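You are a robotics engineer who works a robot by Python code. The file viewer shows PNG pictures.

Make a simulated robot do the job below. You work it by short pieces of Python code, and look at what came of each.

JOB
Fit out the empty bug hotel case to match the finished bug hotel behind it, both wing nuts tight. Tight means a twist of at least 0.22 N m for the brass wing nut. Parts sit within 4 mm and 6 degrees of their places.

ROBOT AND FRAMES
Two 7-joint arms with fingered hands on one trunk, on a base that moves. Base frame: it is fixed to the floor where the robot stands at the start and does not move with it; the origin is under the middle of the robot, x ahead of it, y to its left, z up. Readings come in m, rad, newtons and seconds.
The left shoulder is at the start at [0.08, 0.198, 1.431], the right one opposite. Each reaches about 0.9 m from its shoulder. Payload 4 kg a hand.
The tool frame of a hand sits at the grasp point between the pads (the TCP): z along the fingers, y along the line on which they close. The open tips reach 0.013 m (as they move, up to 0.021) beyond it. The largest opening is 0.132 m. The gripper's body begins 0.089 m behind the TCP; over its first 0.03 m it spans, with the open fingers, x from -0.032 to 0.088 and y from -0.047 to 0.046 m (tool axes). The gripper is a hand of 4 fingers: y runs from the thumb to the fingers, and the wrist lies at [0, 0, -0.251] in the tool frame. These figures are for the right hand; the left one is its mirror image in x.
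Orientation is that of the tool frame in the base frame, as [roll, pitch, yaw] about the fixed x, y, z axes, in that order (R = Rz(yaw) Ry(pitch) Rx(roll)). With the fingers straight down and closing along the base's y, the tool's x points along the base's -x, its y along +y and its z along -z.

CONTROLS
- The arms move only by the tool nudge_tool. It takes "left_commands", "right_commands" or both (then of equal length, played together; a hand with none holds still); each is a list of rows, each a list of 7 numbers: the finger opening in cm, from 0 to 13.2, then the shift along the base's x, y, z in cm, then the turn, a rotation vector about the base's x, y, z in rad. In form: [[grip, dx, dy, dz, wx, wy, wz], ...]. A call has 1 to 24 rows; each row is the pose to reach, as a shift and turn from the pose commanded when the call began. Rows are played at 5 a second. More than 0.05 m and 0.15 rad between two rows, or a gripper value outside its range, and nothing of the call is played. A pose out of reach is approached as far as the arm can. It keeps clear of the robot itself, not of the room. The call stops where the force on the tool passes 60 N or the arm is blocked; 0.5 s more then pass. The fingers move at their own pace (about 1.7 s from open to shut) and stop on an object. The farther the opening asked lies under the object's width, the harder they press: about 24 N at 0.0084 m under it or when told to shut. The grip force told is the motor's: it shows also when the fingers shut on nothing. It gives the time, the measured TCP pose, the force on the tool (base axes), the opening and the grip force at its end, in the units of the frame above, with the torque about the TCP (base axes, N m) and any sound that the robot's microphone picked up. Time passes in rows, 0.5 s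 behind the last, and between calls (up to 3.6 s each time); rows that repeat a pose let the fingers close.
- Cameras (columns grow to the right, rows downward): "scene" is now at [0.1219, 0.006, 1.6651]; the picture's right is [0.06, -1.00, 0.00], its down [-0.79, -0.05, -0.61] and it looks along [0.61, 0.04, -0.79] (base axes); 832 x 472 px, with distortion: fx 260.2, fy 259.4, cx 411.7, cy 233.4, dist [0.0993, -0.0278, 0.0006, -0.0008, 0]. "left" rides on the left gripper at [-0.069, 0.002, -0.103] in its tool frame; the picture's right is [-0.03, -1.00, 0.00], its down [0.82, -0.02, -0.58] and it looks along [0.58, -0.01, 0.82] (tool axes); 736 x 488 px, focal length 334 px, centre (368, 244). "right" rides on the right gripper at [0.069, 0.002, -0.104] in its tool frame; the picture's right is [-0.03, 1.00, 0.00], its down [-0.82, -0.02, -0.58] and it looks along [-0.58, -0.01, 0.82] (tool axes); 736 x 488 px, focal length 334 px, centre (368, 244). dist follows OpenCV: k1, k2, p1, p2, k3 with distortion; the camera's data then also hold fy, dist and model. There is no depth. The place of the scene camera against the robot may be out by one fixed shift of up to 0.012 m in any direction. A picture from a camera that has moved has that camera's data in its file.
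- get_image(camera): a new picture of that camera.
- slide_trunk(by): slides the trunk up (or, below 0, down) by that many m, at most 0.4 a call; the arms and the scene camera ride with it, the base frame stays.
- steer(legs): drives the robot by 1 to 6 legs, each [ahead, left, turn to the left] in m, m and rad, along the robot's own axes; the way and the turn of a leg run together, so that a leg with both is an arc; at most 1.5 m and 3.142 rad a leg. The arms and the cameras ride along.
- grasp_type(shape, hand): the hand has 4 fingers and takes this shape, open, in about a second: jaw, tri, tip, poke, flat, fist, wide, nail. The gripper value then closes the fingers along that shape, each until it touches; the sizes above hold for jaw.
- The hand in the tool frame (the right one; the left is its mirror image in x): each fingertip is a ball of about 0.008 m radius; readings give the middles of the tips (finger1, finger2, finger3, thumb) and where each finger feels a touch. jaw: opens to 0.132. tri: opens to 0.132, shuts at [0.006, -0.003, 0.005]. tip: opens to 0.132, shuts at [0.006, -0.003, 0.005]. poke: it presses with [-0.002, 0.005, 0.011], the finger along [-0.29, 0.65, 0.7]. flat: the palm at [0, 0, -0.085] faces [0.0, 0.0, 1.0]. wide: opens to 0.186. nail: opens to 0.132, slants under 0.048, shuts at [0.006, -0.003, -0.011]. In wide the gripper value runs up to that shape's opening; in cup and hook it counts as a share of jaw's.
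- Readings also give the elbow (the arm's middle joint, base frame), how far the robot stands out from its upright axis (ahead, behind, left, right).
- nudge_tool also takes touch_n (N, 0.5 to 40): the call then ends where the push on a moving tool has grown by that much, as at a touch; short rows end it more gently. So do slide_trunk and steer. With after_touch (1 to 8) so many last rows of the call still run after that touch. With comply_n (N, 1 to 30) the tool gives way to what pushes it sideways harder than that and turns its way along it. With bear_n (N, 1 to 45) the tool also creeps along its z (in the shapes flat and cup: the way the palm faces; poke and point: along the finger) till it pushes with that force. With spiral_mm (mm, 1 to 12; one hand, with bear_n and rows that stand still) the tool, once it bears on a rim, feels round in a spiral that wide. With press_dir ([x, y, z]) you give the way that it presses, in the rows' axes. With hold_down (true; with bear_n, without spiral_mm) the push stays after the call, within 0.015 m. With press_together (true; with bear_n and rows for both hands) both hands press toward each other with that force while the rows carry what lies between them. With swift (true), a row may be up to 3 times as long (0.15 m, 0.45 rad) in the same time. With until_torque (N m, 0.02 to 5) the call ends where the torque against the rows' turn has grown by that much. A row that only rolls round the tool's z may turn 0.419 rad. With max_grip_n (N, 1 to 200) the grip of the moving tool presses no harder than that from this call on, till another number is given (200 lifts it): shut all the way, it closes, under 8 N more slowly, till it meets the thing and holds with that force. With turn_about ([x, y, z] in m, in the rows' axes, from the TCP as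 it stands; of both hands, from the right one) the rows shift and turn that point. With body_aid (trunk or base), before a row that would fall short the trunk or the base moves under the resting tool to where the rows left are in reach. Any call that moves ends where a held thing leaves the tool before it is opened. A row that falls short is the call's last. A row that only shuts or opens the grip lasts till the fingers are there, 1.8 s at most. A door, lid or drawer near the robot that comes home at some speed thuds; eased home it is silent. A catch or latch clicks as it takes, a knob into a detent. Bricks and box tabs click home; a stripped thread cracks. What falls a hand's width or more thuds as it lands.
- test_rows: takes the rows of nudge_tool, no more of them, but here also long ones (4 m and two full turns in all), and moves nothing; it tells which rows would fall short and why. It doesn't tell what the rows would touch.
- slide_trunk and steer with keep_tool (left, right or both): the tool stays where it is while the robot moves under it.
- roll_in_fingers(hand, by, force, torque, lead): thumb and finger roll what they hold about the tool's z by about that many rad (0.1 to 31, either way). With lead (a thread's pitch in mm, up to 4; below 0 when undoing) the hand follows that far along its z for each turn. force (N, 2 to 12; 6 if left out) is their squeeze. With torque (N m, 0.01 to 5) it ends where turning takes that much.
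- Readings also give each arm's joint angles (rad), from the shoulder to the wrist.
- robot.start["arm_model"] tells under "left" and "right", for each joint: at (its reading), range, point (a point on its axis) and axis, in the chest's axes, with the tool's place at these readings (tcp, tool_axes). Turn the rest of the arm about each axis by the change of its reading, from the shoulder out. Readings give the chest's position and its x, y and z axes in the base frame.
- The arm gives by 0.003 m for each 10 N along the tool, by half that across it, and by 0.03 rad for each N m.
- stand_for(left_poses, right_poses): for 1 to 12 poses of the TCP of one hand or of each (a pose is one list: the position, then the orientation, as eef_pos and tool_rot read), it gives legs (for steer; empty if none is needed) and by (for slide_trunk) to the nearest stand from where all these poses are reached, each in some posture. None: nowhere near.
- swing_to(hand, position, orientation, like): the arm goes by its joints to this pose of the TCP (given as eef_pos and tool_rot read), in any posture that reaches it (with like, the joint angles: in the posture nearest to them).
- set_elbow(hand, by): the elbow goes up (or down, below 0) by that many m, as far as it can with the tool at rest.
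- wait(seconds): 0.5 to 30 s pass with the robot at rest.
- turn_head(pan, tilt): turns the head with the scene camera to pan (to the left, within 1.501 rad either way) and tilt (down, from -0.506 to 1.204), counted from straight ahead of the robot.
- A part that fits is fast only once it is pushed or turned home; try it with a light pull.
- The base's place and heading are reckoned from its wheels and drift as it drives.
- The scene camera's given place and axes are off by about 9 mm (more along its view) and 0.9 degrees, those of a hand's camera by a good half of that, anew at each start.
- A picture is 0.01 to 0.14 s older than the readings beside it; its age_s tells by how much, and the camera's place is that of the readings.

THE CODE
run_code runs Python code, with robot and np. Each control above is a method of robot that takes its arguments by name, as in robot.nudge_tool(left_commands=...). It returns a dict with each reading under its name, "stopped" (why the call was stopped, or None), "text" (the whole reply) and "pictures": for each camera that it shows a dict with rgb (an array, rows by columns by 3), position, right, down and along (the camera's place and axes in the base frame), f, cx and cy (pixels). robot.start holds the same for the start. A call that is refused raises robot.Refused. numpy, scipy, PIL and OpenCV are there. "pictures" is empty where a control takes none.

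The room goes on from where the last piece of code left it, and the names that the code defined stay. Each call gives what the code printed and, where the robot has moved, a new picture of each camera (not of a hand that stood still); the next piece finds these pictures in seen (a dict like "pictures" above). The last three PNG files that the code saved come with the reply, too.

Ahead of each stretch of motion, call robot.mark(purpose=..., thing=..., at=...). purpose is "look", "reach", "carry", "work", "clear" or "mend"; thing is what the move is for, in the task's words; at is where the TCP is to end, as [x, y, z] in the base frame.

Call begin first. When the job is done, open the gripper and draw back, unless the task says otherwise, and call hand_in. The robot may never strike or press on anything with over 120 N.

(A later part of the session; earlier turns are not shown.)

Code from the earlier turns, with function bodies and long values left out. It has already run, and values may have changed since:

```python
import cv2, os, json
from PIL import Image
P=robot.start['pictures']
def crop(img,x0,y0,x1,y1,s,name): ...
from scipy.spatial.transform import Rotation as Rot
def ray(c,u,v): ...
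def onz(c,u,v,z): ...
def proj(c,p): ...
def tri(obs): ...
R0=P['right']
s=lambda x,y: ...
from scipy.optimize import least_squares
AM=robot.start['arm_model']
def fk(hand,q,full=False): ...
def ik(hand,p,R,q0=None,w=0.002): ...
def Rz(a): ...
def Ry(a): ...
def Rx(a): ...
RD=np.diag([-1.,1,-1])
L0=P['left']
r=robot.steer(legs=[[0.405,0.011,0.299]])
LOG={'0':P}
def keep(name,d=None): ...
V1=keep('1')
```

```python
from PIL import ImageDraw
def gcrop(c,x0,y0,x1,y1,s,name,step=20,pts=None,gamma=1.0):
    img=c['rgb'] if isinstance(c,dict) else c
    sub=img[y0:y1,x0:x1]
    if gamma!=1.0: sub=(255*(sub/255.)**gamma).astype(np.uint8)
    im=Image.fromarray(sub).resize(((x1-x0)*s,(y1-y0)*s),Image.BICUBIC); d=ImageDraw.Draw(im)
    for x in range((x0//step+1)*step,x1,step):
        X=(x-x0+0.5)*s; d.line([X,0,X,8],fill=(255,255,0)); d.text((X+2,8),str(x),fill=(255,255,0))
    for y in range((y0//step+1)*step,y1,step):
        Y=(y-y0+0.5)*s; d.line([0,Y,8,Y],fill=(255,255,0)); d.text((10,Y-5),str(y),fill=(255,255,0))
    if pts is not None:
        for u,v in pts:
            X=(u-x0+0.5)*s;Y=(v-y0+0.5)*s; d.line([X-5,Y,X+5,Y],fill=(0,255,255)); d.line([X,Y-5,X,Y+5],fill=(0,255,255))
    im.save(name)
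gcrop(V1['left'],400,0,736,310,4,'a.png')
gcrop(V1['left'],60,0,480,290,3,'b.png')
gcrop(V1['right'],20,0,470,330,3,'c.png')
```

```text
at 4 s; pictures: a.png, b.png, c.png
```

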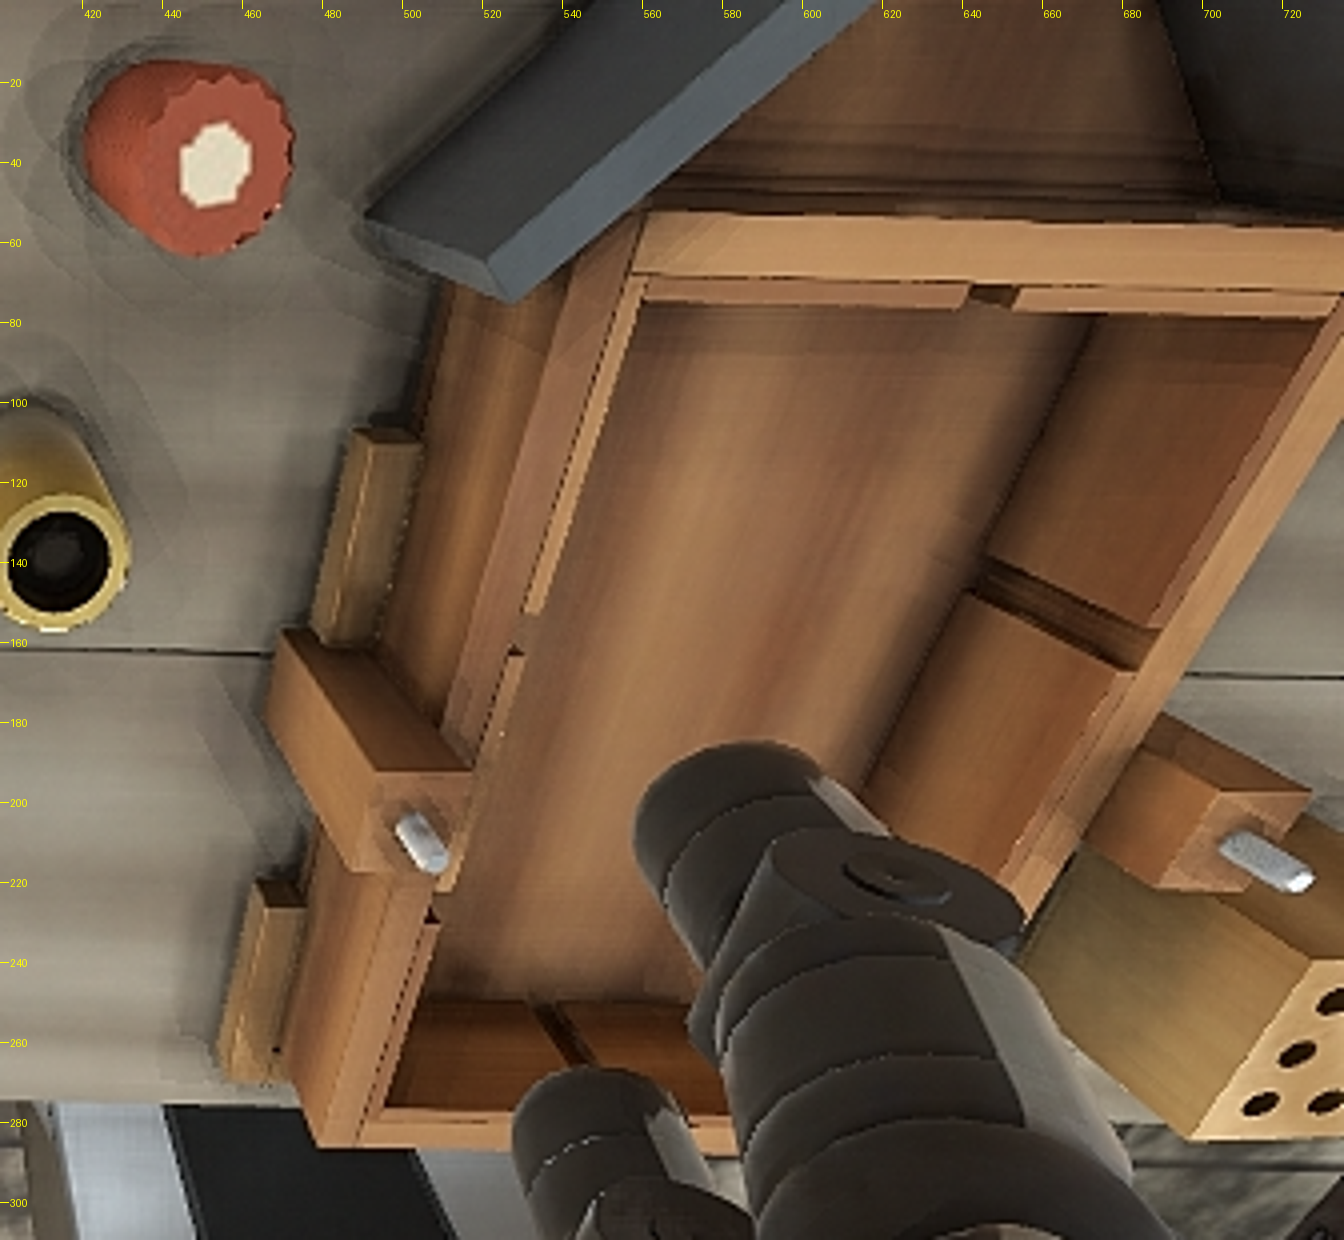

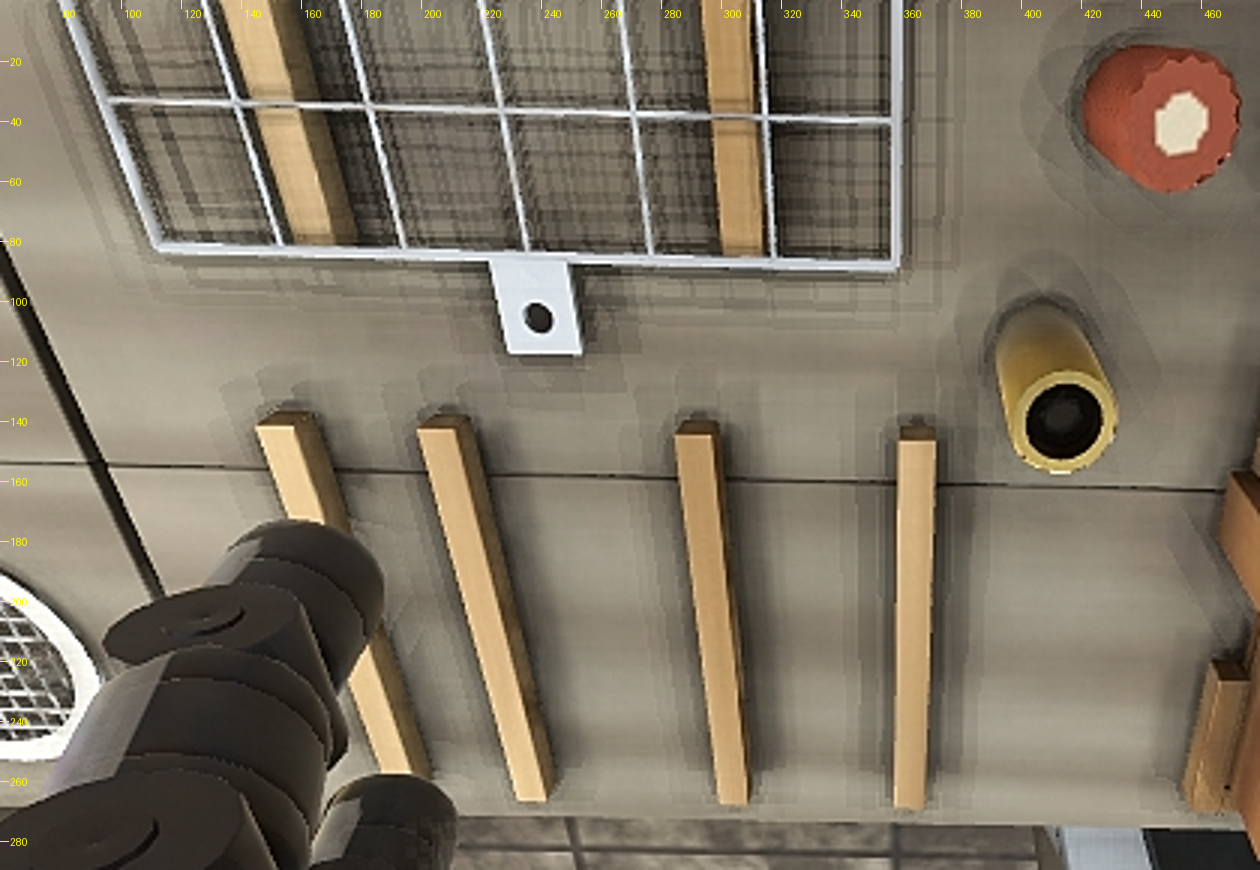

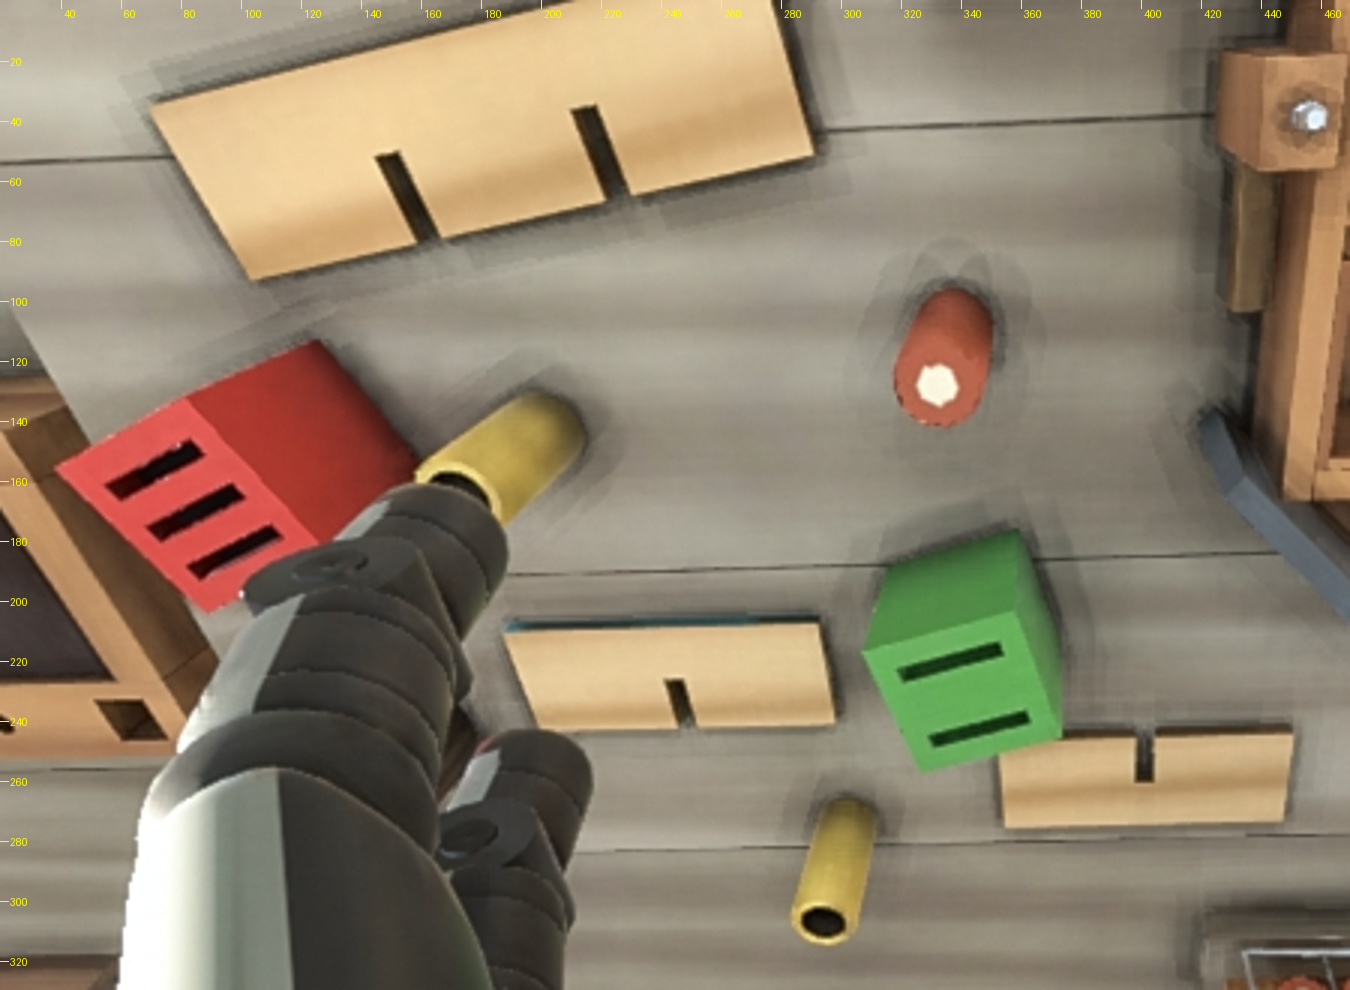

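```python
TH=0.288; RW=Rz(TH); OW=np.array([0.3930,0.0660,0])
def toW(p): return (np.array(p)-OW)@RW
def toB(p): return np.array(p)@RW.T+OW
R1=V1['right'];L1=V1['left'];S1=V1['scene']
rb=lambda x,y:(400+x/4-.5,y/4-.5)
F={'studR':[(R1,*rb(232,157)),(L1,*rb(1298,878))],
'studL':[(R1,*rb(1243,117)),(L1,*rb(432,858))],
'postR_farIn':[(R1,*rb(262,222)),(L1,*rb(1222,791))],
'postL_farIn':[(R1,*rb(1088,189)),(L1,*rb(473,772))],
'postL_farOut':[(R1,*rb(1192,187)),(L1,*rb(378,772))],
'postL_nearOut':[(R1,*rb(1260,32)),(L1,*rb(352,870))],
'grooveLf_near':[(R1,*rb(903,277)),(L1,*rb(524,657))],
'grooveLf_far':[(R1,*rb(883,322)),(L1,*rb(541,613))],
'grooveTop_R':[(R1,*rb(494,604)),(L1,*rb(1010,312))],
'grooveTop_L':[(R1,*rb(536,602)),(L1,*rb(962,309))],
'innerFL':[(R1,*rb(780,594)),(L1,*rb(641,301))],
'r2top':[(R1,*rb(1128,678)),(L1,*rb(215,165))],
'roofL':[(R1,*rb(950,636)),(L1,*rb(512,302))],
'floorFR':[(R1,*rb(268,535)),(L1,*rb(1100,312))],
}
for k,o in F.items():
    p,e=tri(o);print(k,toW(p),e)
rc=lambda x,y:(20+x/3-.5,y/3-.5)
for z in (0.79,):
  for k,pp in dict(long=[(150,105),(252,281),(814,155)],divB=[(503,633),(820,623),(836,722),(538,730)],divA=[(1293,733),(1283,821),(1005,828)]).items():
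    print(k,[toW(onz(R1,*rc(*p),z)) for p in pp])
```

```text
studR [ 0.3221 -0.031   0.9005] [2.4, 2.4]
studL [0.3207 0.1394 0.8959] [3.2, 3.2]
postR_farIn [ 0.3334 -0.021   0.8858] [2.3, 2.3]
postL_farIn [0.3324 0.1294 0.8816] [2.8, 2.8]
postL_farOut [0.3323 0.1486 0.8815] [3.2, 3.2]
postL_nearOut [0.3092 0.1484 0.8811] [3.4, 3.4]
grooveLf_near [0.3489 0.1158 0.8611] [2.8, 2.8]
grooveLf_far [0.3577 0.1151 0.8606] [2.2, 2.2]
grooveTop_R [0.4149 0.0487 0.8618] [1.7, 1.7]
grooveTop_L [0.4149 0.0579 0.8621] [1.3, 1.3]
innerFL [0.4149 0.1149 0.8599] [1.9, 1.9]
r2top [0.4343 0.1974 0.8681] [1.7, 1.7]
roofL [0.4178 0.1449 0.8769] [3.4, 3.4]
floorFR [0.4097 0.0041 0.8273] [0.5, 0.5]
long [array([ 0.319, -0.373,  0.79 ]), array([ 0.3705, -0.3659,  0.79  ]), array([ 0.3382, -0.1666,  0.79  ])]
divB [array([ 0.5103, -0.3268,  0.79  ]), array([ 0.5091, -0.1916,  0.79  ]), array([ 0.5599, -0.1924,  0.79  ]), array([ 0.5606, -0.3281,  0.79  ])]
divA [array([0.5716, 0.0143, 0.79  ]), array([0.624 , 0.0156, 0.79  ]), array([ 0.6247, -0.1194,  0.79  ])]
at 4 s; pictures: none, as the robot has not moved
```

```python
def Rof(rpy): return Rot.from_euler('xyz',rpy).as_matrix()
def pose(r,h): return np.array(r[h+'_eef_pos']),Rof(r[h+'_tool_rot'])
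def mount(c,r,h):
    p,R=pose(r,h); C=np.array([c['right'],c['down'],c['along']]).T
    return R.T@(c['position']-p),R.T@C
for h in ('left','right'):
    print(h,*mount(P[h],robot.start,h),*mount(V1[h],r,h),sep='\n')
def circ(c,ctr,rad):
    d=ctr-c['position'];D=np.linalg.norm(d);d=d/D;a=np.cross(d,[0.3,0.2,1]);a/=np.linalg.norm(a);b=np.cross(d,a)
    t=np.linspace(0,6.28,24);al=np.arcsin(rad/D)
    return proj(c,c['position']+np.cos(al)*d+np.sin(al)*(np.outer(np.cos(t),a)+np.outer(np.sin(t),b)))
for h,n in (('left','a.png'),('right','b.png')):
    p,R=pose(r,h);pts=np.vstack([circ(V1[h],p+R@np.array(t),0.008) for t in r[h+'_fingertips']])
    gcrop(V1[h],60,130,690,350,2,n,pts=pts,gamma=0.6)
r1=r
```

```text
left
[-0.0689  0.0005 -0.1041]
[[-0.0252  0.8172  0.5758]
 [-0.9997 -0.0209 -0.0142]
 [ 0.0004 -0.5759  0.8174]]
[-0.0678  0.0015 -0.1047]
[[-0.0253  0.8165  0.5767]
 [-0.9997 -0.0201 -0.0154]
 [-0.0011 -0.5769  0.8169]]
right
[ 0.0684  0.0017 -0.1051]
[[-0.0248 -0.817  -0.5761]
 [ 0.9997 -0.019  -0.0161]
 [ 0.0023 -0.5763  0.8172]]
[ 0.0705  0.0022 -0.1032]
[[-0.0274 -0.8151 -0.5787]
 [ 0.9996 -0.0231 -0.015 ]
 [-0.0011 -0.5789  0.8154]]
at 4 s; pictures: a.png, b.png
```

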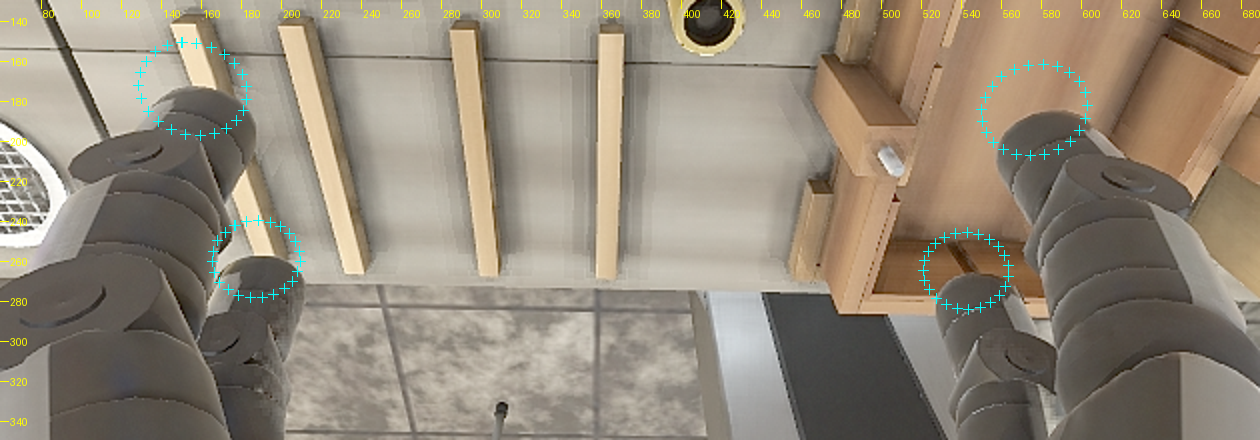

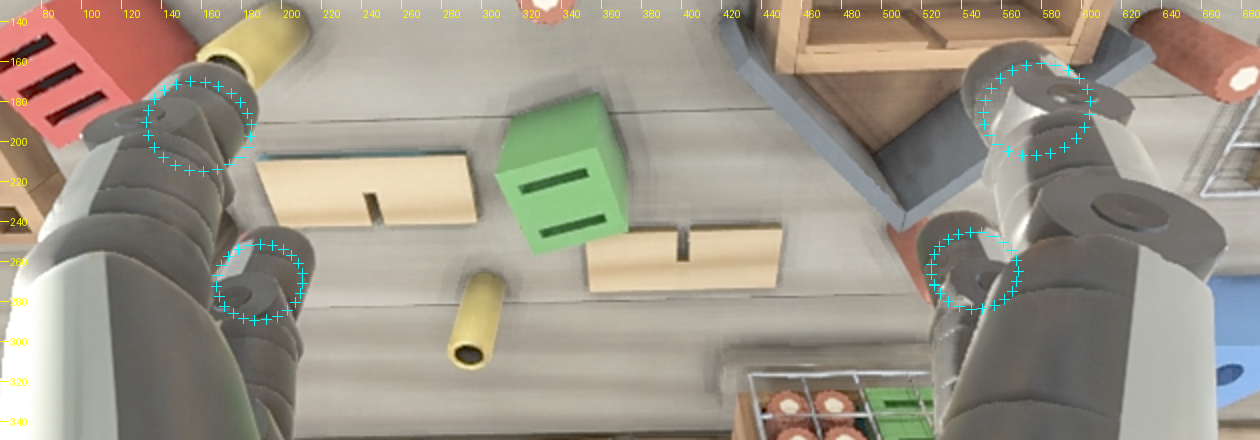

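```python
def tiles(items,s,name,half=40,gamma=0.7):
    ims=[]
    for c,u,v,pts in items:
        u=int(u);v=int(v)
        gcrop(c,max(u-half,0),max(v-half,0),u+half,v+half,s,'t.png',step=10,pts=pts,gamma=gamma); ims.append(Image.open('t.png').copy())
    n=len(ims);cols=min(n,4) if n!=4 else 2;rows=(n+cols-1)//cols;w=2*half*s
    o=Image.new('RGB',(cols*w,rows*w))
    for i,im in enumerate(ims): o.paste(im,((i%cols)*w,(i//cols)*w))
    os.remove('t.png'); o.save(name)
from scipy.ndimage import map_coordinates, gaussian_filter
def arc(c,u,v,rad,a0,a1,n=14,win=5):
    g=gaussian_filter(c['rgb'].astype(float),(0.6,0.6,0));out=[]
    for a in np.radians(np.linspace(a0,a1,n)):
        t=np.arange(rad-win,rad+win,0.1);xs=u+t*np.cos(a);ys=v-t*np.sin(a)
        pr=np.stack([map_coordinates(g[...,k],[ys,xs],order=1) for k in range(3)],1)
        d=np.linalg.norm(pr[10:]-pr[:-10],axis=1);i=np.argmax(d)+5
        out.append((xs[i],ys[i]))
    return np.array(out)
TL={0:arc(L1,585,210,26,50,200),1:arc(L1,160,198,26,-20,140),2:arc(L1,190,278,21,-20,150),3:arc(L1,548,286,21,30,190)}
TR={0:arc(R1,568,176,26,50,200),1:arc(R1,162,185,26,-20,140),2:arc(R1,195,263,21,-20,130),3:arc(R1,539,256,21,50,190)}
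tiles([(L1,*v.mean(0),v) for v in TL.values()],7,'a.png')
tiles([(R1,*v.mean(0),v) for v in TR.values()],7,'b.png')
```

```text
at 4 s; pictures: a.png, b.png
```

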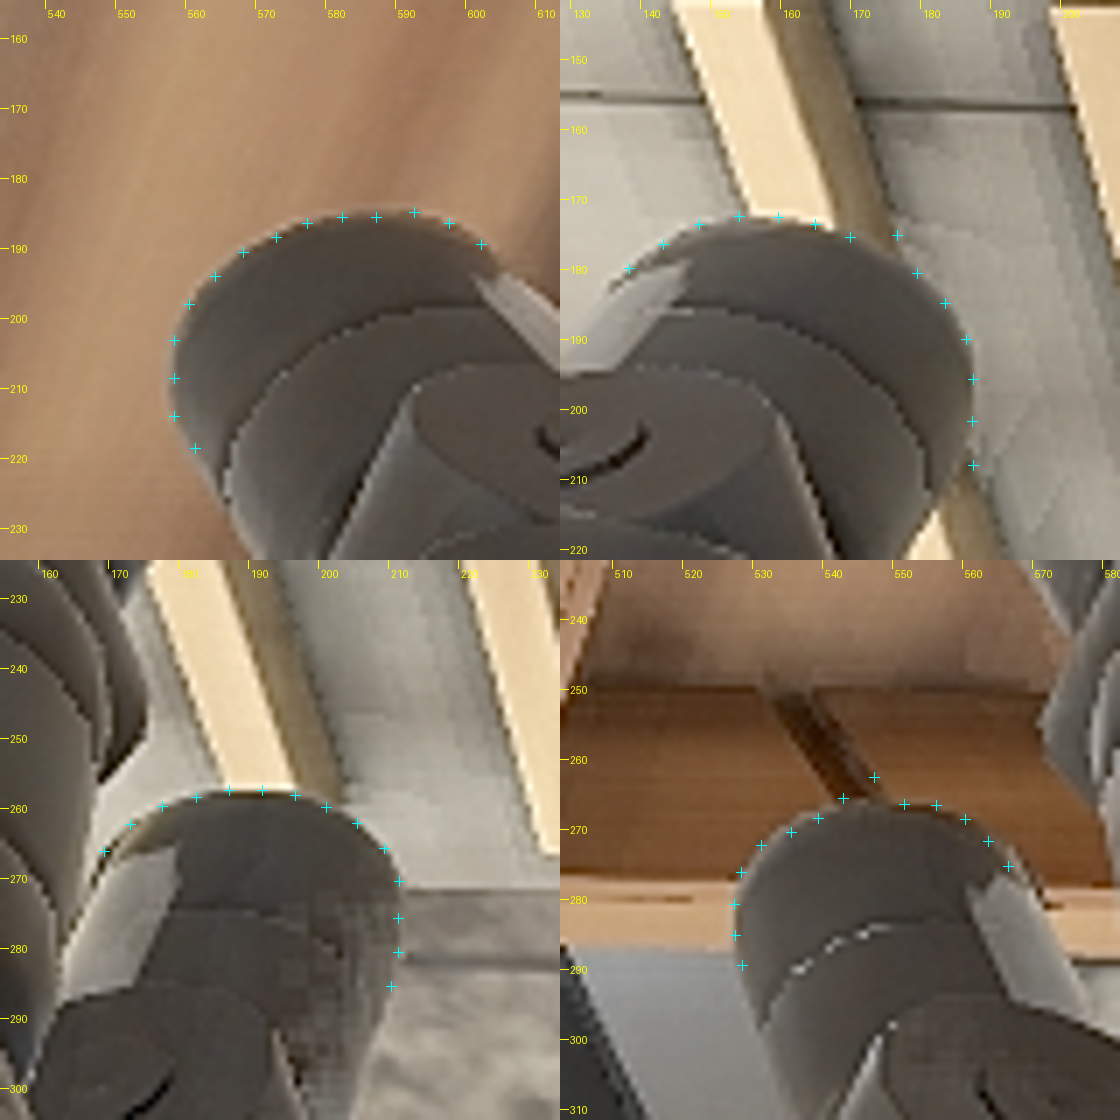

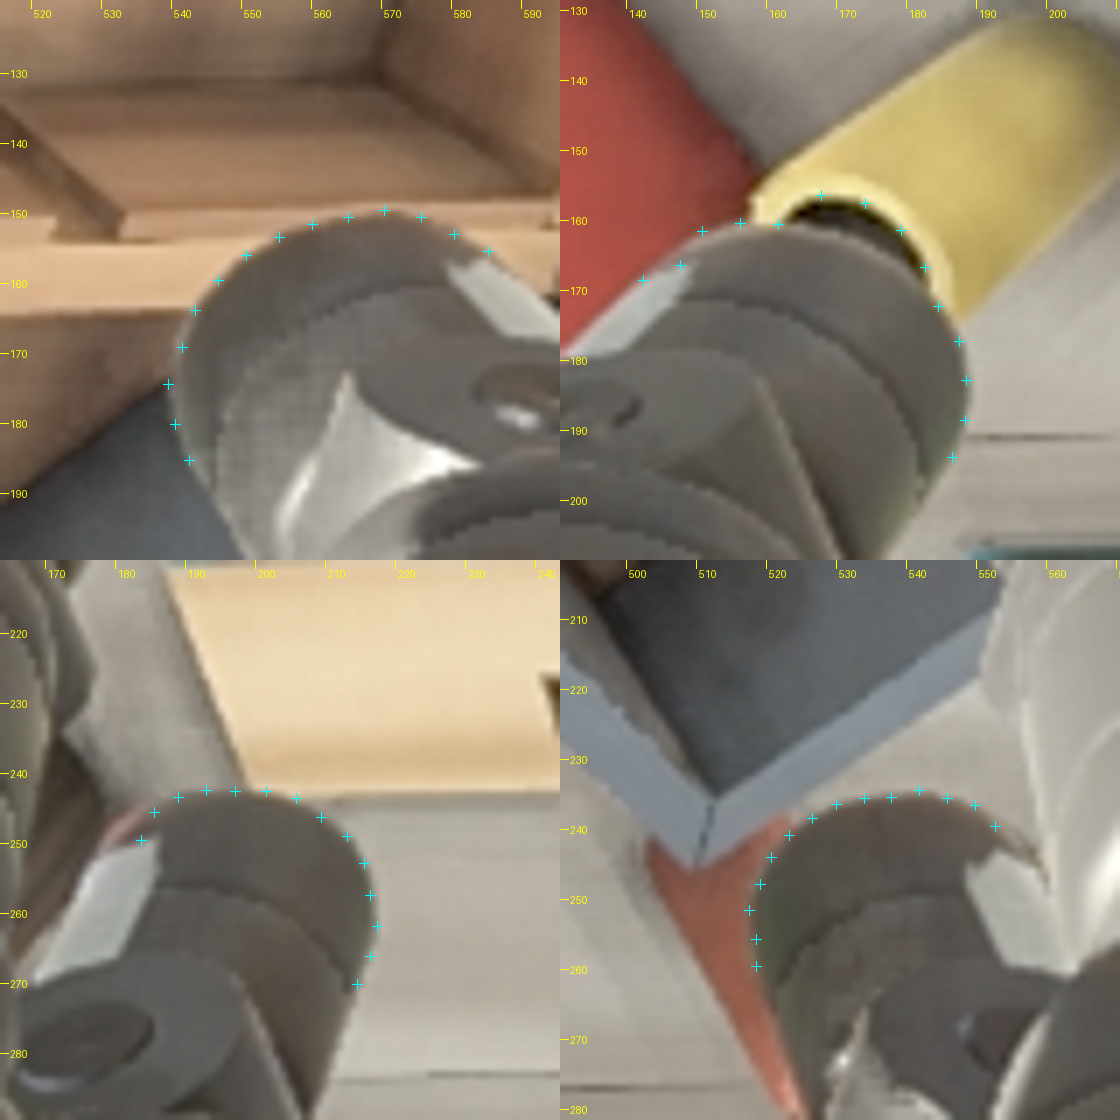

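```python
def ortho(M):
    U,_,Vt=np.linalg.svd(M);return U@Vt
MS={h:[mount(P[h],robot.start,h),mount(V1[h],r1,h)] for h in ('left','right')}
def nominal():
    # mirror-averaged nominal mount
    Mx=np.diag([-1.,1,1]);Fx=np.diag([-1.,1,1])
    ps=[p for p,C in MS['right']]+[Mx@p for p,C in MS['left']]
    Cs=[C for p,C in MS['right']]+[Mx@C@Fx for p,C in MS['left']]
    return ps,Cs
ps,Cs=nominal();print(np.array(ps));print(Cs[0],Cs[2])
NOM={h:(np.mean([p for p,C in MS[h]],0),ortho(np.mean([C for p,C in MS[h]],0))) for h in MS}
NOM['left']=(np.array([-0.069,0.0017,-0.1038]),NOM['left'][1]);NOM['right']=(np.array([0.069,0.0017,-0.1040]),NOM['right'][1])
def mk(pos,C,f=333.5): return dict(position=pos,right=C[:,0],down=C[:,1],along=C[:,2],f=f,cx=368.,cy=244.)
def adj(c,d,W=True):
    C=ortho(np.array([c['right'],c['down'],c['along']]).T);pos=c['position']+C@d[:3];C=C@Rot.from_rotvec(d[3:6]).as_matrix()
    if W: pos=toW(pos);C=RW.T@C
    o=dict(c);o.update(position=pos,right=C[:,0],down=C[:,1],along=C[:,2]);
    if 'dist' not in c: o['cx']=c['cx']+PP;o['cy']=c['cy']+PP
    return o
PP=-0.5
def toolcam(h,d): return adj(mk(*NOM[h]),d,W=False)
names='x y yaw a b g s T pi po pl sy zr zf zp zs'.split()
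k0=np.array([0.32,0.054,0,0.094,0.061,0.004,0.032,0.012,0.075,0.095,0.011,0.085,0.861,0.82,0.882,0.898])
def casept(k,e):
    d=dict(zip(names,k));v=np.array(eval(e,{},d));return Rz(d['yaw'])@v+[d['x'],d['y'],0]
CO=[]
def addobs(h,c,f,l):
    for e,x,y in l: CO.append((h,c,e,*f(x,y)))
addobs('right',R1,rb,[('0,-sy,zs',232,157),('0,sy,zs',1243,117),('pl,-pi,zp',262,222),('pl,-po,zp',160,229),('-pl,-pi,zp',276,72),('-pl,-po,zp',170,77),
('pl,pi,zp',1088,189),('pl,po,zp',1192,187),('-pl,po,zp',1260,32),('-pl,pi,zp',1141,35),('s-g,b,zr',903,277),('s+g,b,zr',883,322),('s-g,-b,zr',296,299),('s+g,-b,zr',287,348),
('a,-g,zr',494,604),('a,g,zr',536,602),('a,b,zr',780,594),('a,-b,zr',253,612),('a,b,zf',683,520),('a,-b,zf',268,535),('a+T,-b-T,zr',190,667),('a+T,b+T,zr',822,647),('s-g,b,zf',775,250),('s+g,b,zf',760,291)])
addobs('left',L1,rb,[('0,-sy,zs',1298,878),('0,sy,zs',432,858),('pl,pi,zp',473,772),('pl,po,zp',378,772),('-pl,po,zp',352,870),('pl,-pi,zp',1222,791),('pl,-po,zp',1312,790),('-pl,-pi,zp',1155,888),
('s-g,b,zr',524,657),('s+g,b,zr',541,613),('-s+g,b,zr',452,890),('-s-g,b,zr',440,924),('s+g,-b,zr',1146,628),('s-g,-b,zr',1117,668),('a,-g,zr',1010,312),('a,g,zr',962,309),('a,b,zr',641,301),('a,-b,zr',1312,318),('-a,b,zr',385,1108),('-a-T,b+T,zr',318,1146),('s+g,-b,zf',983,558),('s-g,-b,zf',966,592),('-a,g,zf',528,1000),('-a,-g,zf',556,1001)])
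tipL={0:(-.018,-.074),1:(-.018,.074),2:(.018,.074),3:(.018,-.074)}
tipR={0:(.018,.074),1:(.018,-.074),2:(-.018,-.074),3:(-.018,.074)}
TO=[('left',np.array([*tipL[i],0.0047]),TL[i]) for i in range(4)]+[('right',np.array([*tipR[i],0.0047]),TR[i]) for i in range(4)]
def resid(x,split=False):
    D={'left':x[:6],'right':x[6:12]};rad=x[12];k=x[13:]
    a=[];cache={}
    for h,c,e,u,v in CO:
        if id(c) not in cache: cache[id(c)]=adj(c,D[h])
        a+=list((proj(cache[id(c)],casept(k,e))[0]-[u,v])/0.7)
    b=[]
    for h,t,pts in TO:
        c=toolcam(h,D[h]);q=t-c['position']
        for u,v in pts:
            o,d=ray(c,u,v);b.append((np.linalg.norm(np.cross(q,d))-rad)/0.0005)
    pr=np.r_[x[:3]/.004,x[3:6]/.006,x[6:9]/.004,x[9:12]/.006]
    return (np.array(a),np.array(b),pr) if split else np.r_[a,b,pr]
sol=least_squares(resid,np.r_[np.zeros(12),0.008,k0],loss='soft_l1',x_scale=0.001)
a,b,pr=resid(sol.x,True);print(a.std()*.7,b.std()*.5,sol.x[:13]*1000,dict(zip(names,sol.x[13:].round(4))),sep='\n')
print(np.sqrt(np.diag(np.linalg.inv(sol.jac.T@sol.jac)))*1000)
print((a*.7).reshape(-1,2).round(1).tolist())
```

```text
[[ 0.0684  0.0017 -0.1051]
 [ 0.0705  0.0022 -0.1032]
 [ 0.0689  0.0005 -0.1041]
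 [ 0.0678  0.0015 -0.1047]]
[[-0.0248 -0.817  -0.5761]
 [ 0.9997 -0.019  -0.0161]
 [ 0.0023 -0.5763  0.8172]] [[-0.0252 -0.8172 -0.5758]
 [ 0.9997 -0.0209 -0.0142]
 [-0.0004 -0.5759  0.8174]]
1.5841156401857803
0.49536236105994713
[-1.8564 -6.653   1.7783  1.7814 -1.3892 -4.4784  2.2516  2.7125 -4.5697  1.9192 -6.0921 -0.7943  8.3206]
{'x': np.float64(0.3244), 'y': np.float64(0.0578), 'yaw': np.float64(0.0054), 'a': np.float64(0.0946), 'b': np.float64(0.0618), 'g': np.float64(0.0045), 's': np.float64(0.0328), 'T': np.float64(0.0137), 'pi': np.float64(0.0761), 'po': np.float64(0.095), 'pl': np.float64(0.0117), 'sy': np.float64(0.0861), 'zr': np.float64(0.858), 'zf': np.float64(0.8099), 'zp': np.float64(0.8789), 'zs': np.float64(0.8938)}
[0.423  0.4156 0.2827 2.8777 2.3879 1.2681 0.5167 0.4809 0.2977 3.138  2.8771 1.5301 0.131  0.5112 0.3059 1.7995 0.2747 0.1968 0.1591 0.2111 0.3464 0.2823
 0.2447 0.1421 0.3103 1.0062 1.3631 0.9607 0.9571]
[[-0.3, 0.3], [0.1, 0.1], [-0.5, 0.1], [-0.2, -0.6], [0.3, 0.3], [0.2, 0.2], [-0.6, 0.3], [-0.5, -0.3], [0.3, -0.0], [2.5, 0.4], [-0.7, -0.0], [-0.1, 0.7], [-0.2, 0.2], [0.5, -0.3], [1.1, -0.5], [0.3, -0.3], [1.1, -0.3], [0.2, -0.5], [0.2, 2.6], [-13.9, 2.8], [-0.1, -0.0], [0.0, 0.0], [-0.6, -0.9], [-0.2, -0.5], [-0.3, 0.1], [0.1, 0.3], [-0.2, 0.2], [0.2, -0.3], [-0.0, 0.2], [-0.4, -0.3], [0.2, 0.5], [-0.2, 0.1], [0.8, -0.3], [-0.1, 0.1], [-0.0, -0.0], [0.4, -0.4], [-0.7, -0.0], [0.4, 0.5], [-0.2, -0.3], [-0.6, 0.1], [-0.0, -0.0], [3.5, 0.3], [-0.7, -0.1], [0.1, -0.1], [0.1, -1.2], [-0.4, -0.2], [-0.1, 0.6], [0.7, 0.5]]
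at 4 s; pictures: none, as the robot has not moved
```

```python
bad=np.where(np.linalg.norm((a*.7).reshape(-1,2),axis=1)>2)[0]
CO=[o for i,o in enumerate(CO) if i not in bad]
sol=least_squares(resid,sol.x,loss='soft_l1',x_scale=0.001)
a,b,pr=resid(sol.x,True);print(a.std()*.7,b.std()*.5,sol.x[:13]*1000,{n:round(float(v),4) for n,v in zip(names,sol.x[13:])},sep='\n')
DC={'left':sol.x[:6].copy(),'right':sol.x[6:12].copy()};KC=sol.x[13:].copy()
cR=adj(R1,DC['right']);cL=adj(L1,DC['left'])
# table height from plank seams seen in both cameras and shared bases
print('seam R',[onz(cR,*p,z) for z in (0.80,0.81) for p in (rb(5,157),rb(1330,102))])
print('seam L',[onz(cL,*p,z) for z in (0.80,0.81) for p in (rb(5,648),rb(1330,677))])
print('seam2 R',[onz(cR,*p,z) for z in (0.80,0.81) for p in (rb(5,742),rb(1000,712))])
print('r2',tri([(cR,*rb(1128,678)),(cL,*rb(215,165))]))
for z in (0.806,):
  for k,pp in dict(long=[(150,105),(252,281),(814,155),(374,157),(400,151),(417,244),(441,238),(570,110),(597,104),(606,201),(631,196)],divB=[(503,633),(820,623),(836,722),(538,730),(664,680),(683,679)],divA=[(1293,733),(1283,821),(1005,828),(1135,782),(1153,782)]).items():
    print(k,np.array([onz(cR,*rc(*p),z) for p in pp]))
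for k,pp in dict(green=[(862,651),(1014,610),(1062,738),(924,773)],red=[(54,467),(185,397),(207,614)],r3=[(938,385)],y3=[(824,921)],y4=[(458,494)]).items():
    print(k,np.array([onz(cR,*rc(*p),0.866) for p in pp]))
for k,pp in dict(green=[(886,566),(1018,529)],red=[(319,339)]).items():
    print(k,np.array([onz(cR,*rc(*p),0.80) for p in pp]))
```

```text
0.3957549432776469
0.49415871467606126
[-1.9656 -6.8488  1.7755  0.1758 -0.7646 -4.1972  2.1442  2.8602 -4.542   2.9982 -5.4901 -0.6954  8.3196]
{'x': 0.3242, 'y': 0.0578, 'yaw': 0.0051, 'a': 0.0946, 'b': 0.0619, 'g': 0.0045, 's': 0.0328, 'T': 0.0135, 'pi': 0.0762, 'po': 0.095, 'pl': 0.0116, 'sy': 0.0861, 'zr': 0.8584, 'zf': 0.8104, 'zp': 0.8793, 'zs': 0.8941}
seam R [array([ 0.3296, -0.0602,  0.8   ]), array([0.3277, 0.2425, 0.8   ]), array([ 0.3289, -0.061 ,  0.81  ]), array([0.327 , 0.2335, 0.81  ])]
seam L [array([0.328 , 0.2212, 0.8   ]), array([ 0.3304, -0.1164,  0.8   ]), array([0.3319, 0.2223, 0.81  ]), array([ 0.3342, -0.1048,  0.81  ])]
seam2 R [array([ 0.4791, -0.0561,  0.8   ]), array([0.4775, 0.2357, 0.8   ]), array([ 0.4743, -0.057 ,  0.81  ]), array([0.4728, 0.2268, 0.81  ])]
r2 (array([0.4376, 0.2016, 0.8678]), [0.1, 0.1])
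long [[ 0.3169 -0.3652  0.806 ]
 [ 0.3673 -0.3583  0.806 ]
 [ 0.3361 -0.1637  0.806 ]
 [ 0.3327 -0.3022  0.806 ]
 [ 0.3313 -0.2933  0.806 ]
 [ 0.3577 -0.2984  0.806 ]
 [ 0.3561 -0.2898  0.806 ]
 [ 0.322  -0.2367  0.806 ]
 [ 0.3207 -0.2279  0.806 ]
 [ 0.347  -0.2326  0.806 ]
 [ 0.3458 -0.2242  0.806 ]]
divB [[ 0.5034 -0.3201  0.806 ]
 [ 0.5023 -0.1883  0.806 ]
 [ 0.5516 -0.1891  0.806 ]
 [ 0.5524 -0.3213  0.806 ]
 [ 0.528  -0.2592  0.806 ]
 [ 0.5277 -0.2509  0.806 ]]
divA [[ 0.5628  0.0114  0.806 ]
 [ 0.6134  0.0125  0.806 ]
 [ 0.6144 -0.1182  0.806 ]
 [ 0.5883 -0.0574  0.806 ]
 [ 0.5886 -0.0492  0.806 ]]
green [[ 0.4809 -0.1589  0.866 ]
 [ 0.4663 -0.1053  0.866 ]
 [ 0.5199 -0.0901  0.866 ]
 [ 0.5348 -0.1426  0.866 ]]
red [[ 0.4081 -0.4013  0.866 ]
 [ 0.3881 -0.3491  0.866 ]
 [ 0.4604 -0.3801  0.866 ]]
r3 [[ 0.3909 -0.1242  0.866 ]]
y3 [[ 0.6127 -0.1929  0.866 ]]
y4 [[ 0.4203 -0.2787  0.866 ]]
green [[ 0.4804 -0.1593  0.8   ]
 [ 0.466  -0.1056  0.8   ]]
red [[ 0.3877 -0.3483  0.8   ]]
at 4 s; pictures: none, as the robot has not moved
```

```python
gcrop(R1,590,50,650,95,16,'a.png',step=5)
gcrop(R1,180,195,310,250,9,'b.png',step=10)
gcrop(L1,625,55,670,90,20,'c.png',step=5)
```

```text
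at 4 s; pictures: a.png, b.png, c.png
```

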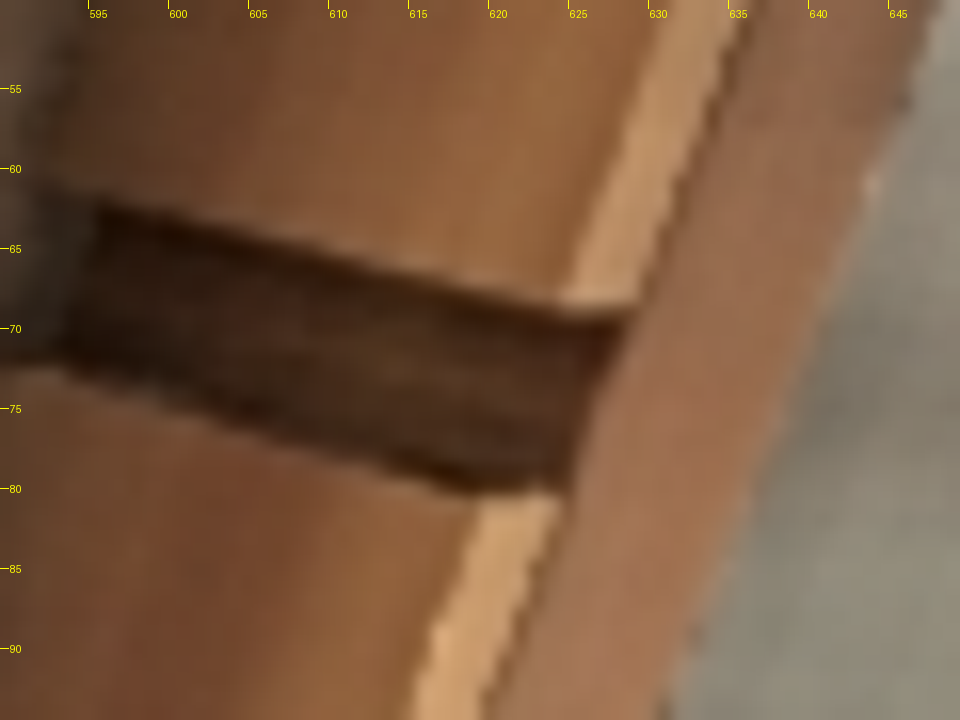

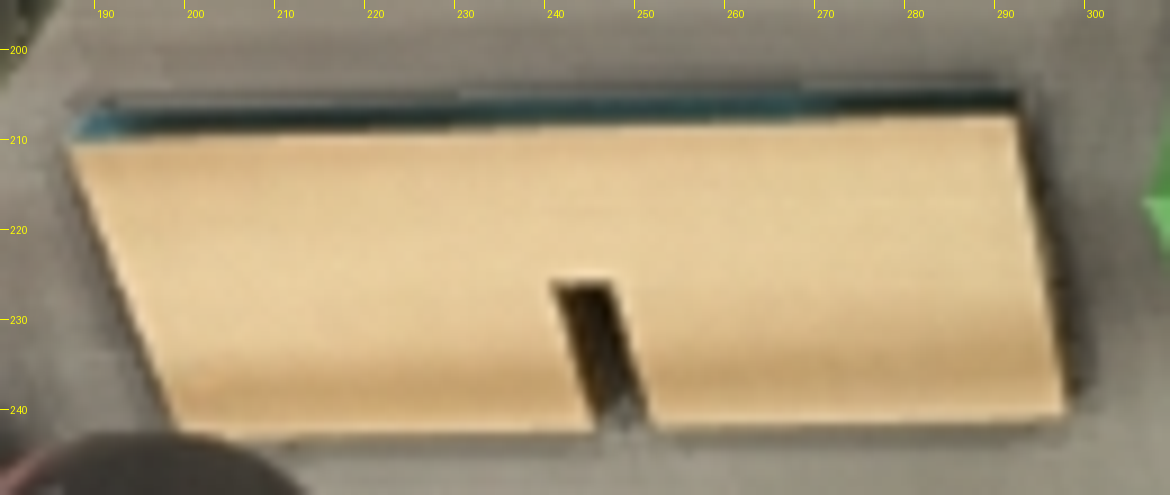

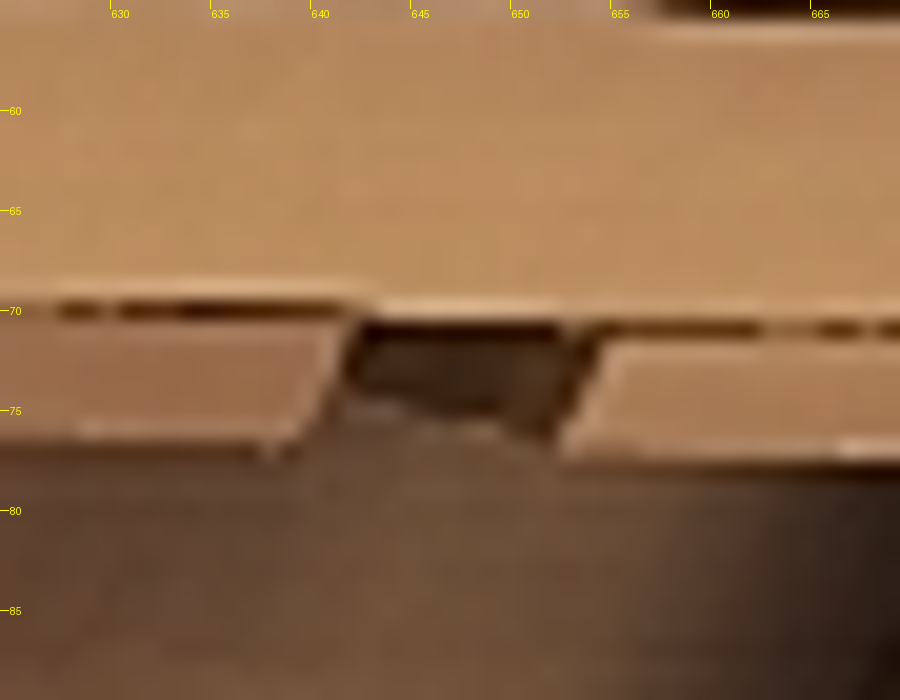

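```python
print([onz(cR,*p,0.8584) for p in [(624.2,68.7),(629.6,68.6),(619.4,80.4),(624.8,80.4)]])
print([onz(cL,*p,0.8584) for p in [(639.3,76.8),(642,70.3),(652.3,77.2),(654.8,70.7)]])
p=onz(cR,240,208.6,0.806);print(p,[ (t,proj(cR,p-[0,0,t])) for t in (0.005,0.006,0.007,0.008)])
def TR_(z,y):
    z=np.array(z,float);z/=np.linalg.norm(z);y=np.array(y,float);y-=z*(y@z);y/=np.linalg.norm(y);return np.array([np.cross(y,z),y,z]).T
def down(yaw): return Rz(yaw)@RD
CH=np.array([0,0,1.28])
def bestik(h,p,R,ch=None,n=12,seed=0):
    ch=CH if ch is None else ch
    rng=np.random.default_rng(seed);lo,hi=np.array(AM[h]['range']).T;out=[]
    for i in range(n):
        q0=np.array(AM[h]['at']) if i==0 else rng.uniform(lo,hi)
        q,e,er=ik(h,np.array(p)-ch,R,q0,w=0.0005)
        if e<0.001 and er<0.01: out.append(q)
    return out
def follow(h,poses,q0,ch=None,n=8):
    ch=CH if ch is None else ch
    q=np.array(q0);worst=0
    for (p0,R0_),(p1,R1_) in zip(poses[:-1],poses[1:]):
        rv=Rot.from_matrix(R1_@R0_.T).as_rotvec()
        for t in np.linspace(0,1,n+1)[1:]:
            q,e,er=ik(h,np.array(p0)*(1-t)+np.array(p1)*t-ch,Rot.from_rotvec(rv*t).as_matrix()@R0_,q,w=0.002);worst=max(worst,e+0.2*er)
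        print('  ',h,np.array(p1),q.round(2),'err %.4f'%worst,'elbow',(fk(h,q,True)[2][3]+ch).round(2),'wrist',(fk(h,q,True)[2][5]+ch).round(2))
    return q
for sg in (1,-1):
    # pick: tool y = sg * (direction to the teal edge, +x)
    Rp=TR_([0,0,-1],[sg,0,0])
    for ang in (90,70,45):
        a_=np.radians(ang);Rh=TR_([np.cos(a_),np.sin(a_),0],[0,0,sg])
        print(sg,ang,'total turn',np.linalg.norm(Rot.from_matrix(Rh@Rp.T).as_rotvec()).round(2))
        follow('right',[([0.38,-0.09,1.0],RD),([0.34,-0.26,0.9],Rp),([0.34,-0.26,0.81],Rp),([0.34,-0.26,0.9],Rp),([0.34,-0.05,0.96],Rh)],AM['right']['at'])
```

```text
[array([0.3521, 0.1194, 0.8584]), array([0.3522, 0.1238, 0.8584]), array([0.3609, 0.119 , 0.8584]), array([0.361 , 0.1235, 0.8584])]
[array([0.4188, 0.063 , 0.8584]), array([0.4229, 0.0632, 0.8584]), array([0.4188, 0.0536, 0.8584]), array([0.423 , 0.054 , 0.8584])]
[ 0.5025 -0.2538  0.806 ] [(0.005, array([[241.2713, 206.6295]])), (0.006, array([[241.5226, 206.24  ]])), (0.007, array([[241.7729, 205.8521]])), (0.008, array([[242.0222, 205.4657]]))]
1 90 total turn 2.09
   right [ 0.34 -0.26  0.9 ] [ 0.23 -0.87  1.36  1.57  1.86  2.84  1.63] err 0.0411 elbow [ 0.06 -0.19  1.04] wrist [ 0.34 -0.26  1.15]
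   right [ 0.34 -0.26  0.81] [ 0.23 -0.63  0.84  1.73  2.15  2.51  1.92] err 0.0411 elbow [ 0.05 -0.19  0.99] wrist [ 0.34 -0.26  1.06]
   right [ 0.34 -0.26  0.9 ] [ 0.23 -0.88  1.38  1.56  1.88  2.82  1.65] err 0.0411 elbow [ 0.06 -0.19  1.04] wrist [ 0.34 -0.26  1.15]
   right [ 0.34 -0.05  0.96] [ 0.32 -0.9   1.64  0.87  2.84  2.84  0.09] err 0.1686 elbow [ 0.09 -0.2   1.08] wrist [ 0.38 -0.3   1.05]
1 70 total turn 1.91
   right [ 0.34 -0.26  0.9 ] [ 0.23 -0.87  1.36  1.57  1.86  2.84  1.63] err 0.0411 elbow [ 0.06 -0.19  1.04] wrist [ 0.34 -0.26  1.15]
   right [ 0.34 -0.26  0.81] [ 0.23 -0.63  0.84  1.73  2.15  2.51  1.92] err 0.0411 elbow [ 0.05 -0.19  0.99] wrist [ 0.34 -0.26  1.06]
   right [ 0.34 -0.26  0.9 ] [ 0.23 -0.88  1.38  1.56  1.88  2.82  1.65] err 0.0411 elbow [ 0.06 -0.19  1.04] wrist [ 0.34 -0.26  1.15]
   right [ 0.34 -0.05  0.96] [ 0.19 -0.16  0.02  2.55  2.84  2.84  1.05] err 0.1690 elbow [ 0.07 -0.2   0.94] wrist [ 0.29 -0.24  1.15]
1 45 total turn 1.72
   right [ 0.34 -0.26  0.9 ] [ 0.23 -0.87  1.36  1.57  1.86  2.84  1.63] err 0.0411 elbow [ 0.06 -0.19  1.04] wrist [ 0.34 -0.26  1.15]
   right [ 0.34 -0.26  0.81] [ 0.23 -0.63  0.84  1.73  2.15  2.51  1.92] err 0.0411 elbow [ 0.05 -0.19  0.99] wrist [ 0.34 -0.26  1.06]
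   right [ 0.34 -0.26  0.9 ] [ 0.23 -0.88  1.38  1.56  1.88  2.82  1.65] err 0.0411 elbow [ 0.06 -0.19  1.04] wrist [ 0.34 -0.26  1.15]
   right [ 0.34 -0.05  0.96] [-0.65 -0.89  0.03  2.55  2.84  0.44  2.98] err 0.1100 elbow [-0.11 -0.34  1.04] wrist [ 0.14 -0.15  1.04]
-1 90 total turn 2.09
   right [ 0.34 -0.26  0.9 ] [ 0.23 -1.04  1.59  1.41  2.11  2.56 -1.26] err 0.0411 elbow [ 0.05 -0.19  1.07] wrist [ 0.34 -0.26  1.15]
   right [ 0.34 -0.26  0.81] [ 0.23 -0.88  1.23  1.44  2.33  2.26 -1.05] err 0.0411 elbow [ 0.04 -0.19  1.03] wrist [ 0.34 -0.26  1.06]
   right [ 0.34 -0.26  0.9 ] [ 0.23 -1.05  1.59  1.41  2.12  2.55 -1.26] err 0.0411 elbow [ 0.05 -0.19  1.07] wrist [ 0.34 -0.26  1.15]
   right [ 0.34 -0.05  0.96] [ 0.31 -0.92  1.64  0.93  2.84  2.84 -2.98] err 0.1649 elbow [ 0.08 -0.2   1.08] wrist [ 0.38 -0.29  1.06]
-1 70 total turn 1.91
   right [ 0.34 -0.26  0.9 ] [ 0.23 -1.04  1.59  1.41  2.11  2.56 -1.26] err 0.0411 elbow [ 0.05 -0.19  1.07] wrist [ 0.34 -0.26  1.15]
   right [ 0.34 -0.26  0.81] [ 0.23 -0.88  1.23  1.44  2.33  2.26 -1.05] err 0.0411 elbow [ 0.04 -0.19  1.03] wrist [ 0.34 -0.26  1.06]
   right [ 0.34 -0.26  0.9 ] [ 0.23 -1.05  1.59  1.41  2.12  2.55 -1.26] err 0.0411 elbow [ 0.05 -0.19  1.07] wrist [ 0.34 -0.26  1.15]
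   right [ 0.34 -0.05  0.96] [ 0.19 -0.16  0.02  2.55  2.84  2.84 -2.09] err 0.1690 elbow [ 0.07 -0.2   0.94] wrist [ 0.29 -0.24  1.15]
-1 45 total turn 1.72
   right [ 0.34 -0.26  0.9 ] [ 0.23 -1.04  1.59  1.41  2.11  2.56 -1.26] err 0.0411 elbow [ 0.05 -0.19  1.07] wrist [ 0.34 -0.26  1.15]
   right [ 0.34 -0.26  0.81] [ 0.23 -0.88  1.23  1.44  2.33  2.26 -1.05] err 0.0411 elbow [ 0.04 -0.19  1.03] wrist [ 0.34 -0.26  1.06]
   right [ 0.34 -0.26  0.9 ] [ 0.23 -1.05  1.59  1.41  2.12  2.55 -1.26] err 0.0411 elbow [ 0.05 -0.19  1.07] wrist [ 0.34 -0.26  1.15]
   right [ 0.34 -0.05  0.96] [ 0.34 -1.07  0.5   2.    2.01 -1.33  1.79] err 0.0694 elbow [-0.12 -0.13  1.04] wrist [ 0.16 -0.23  0.96]
at 4 s; pictures: none, as the robot has not moved
```

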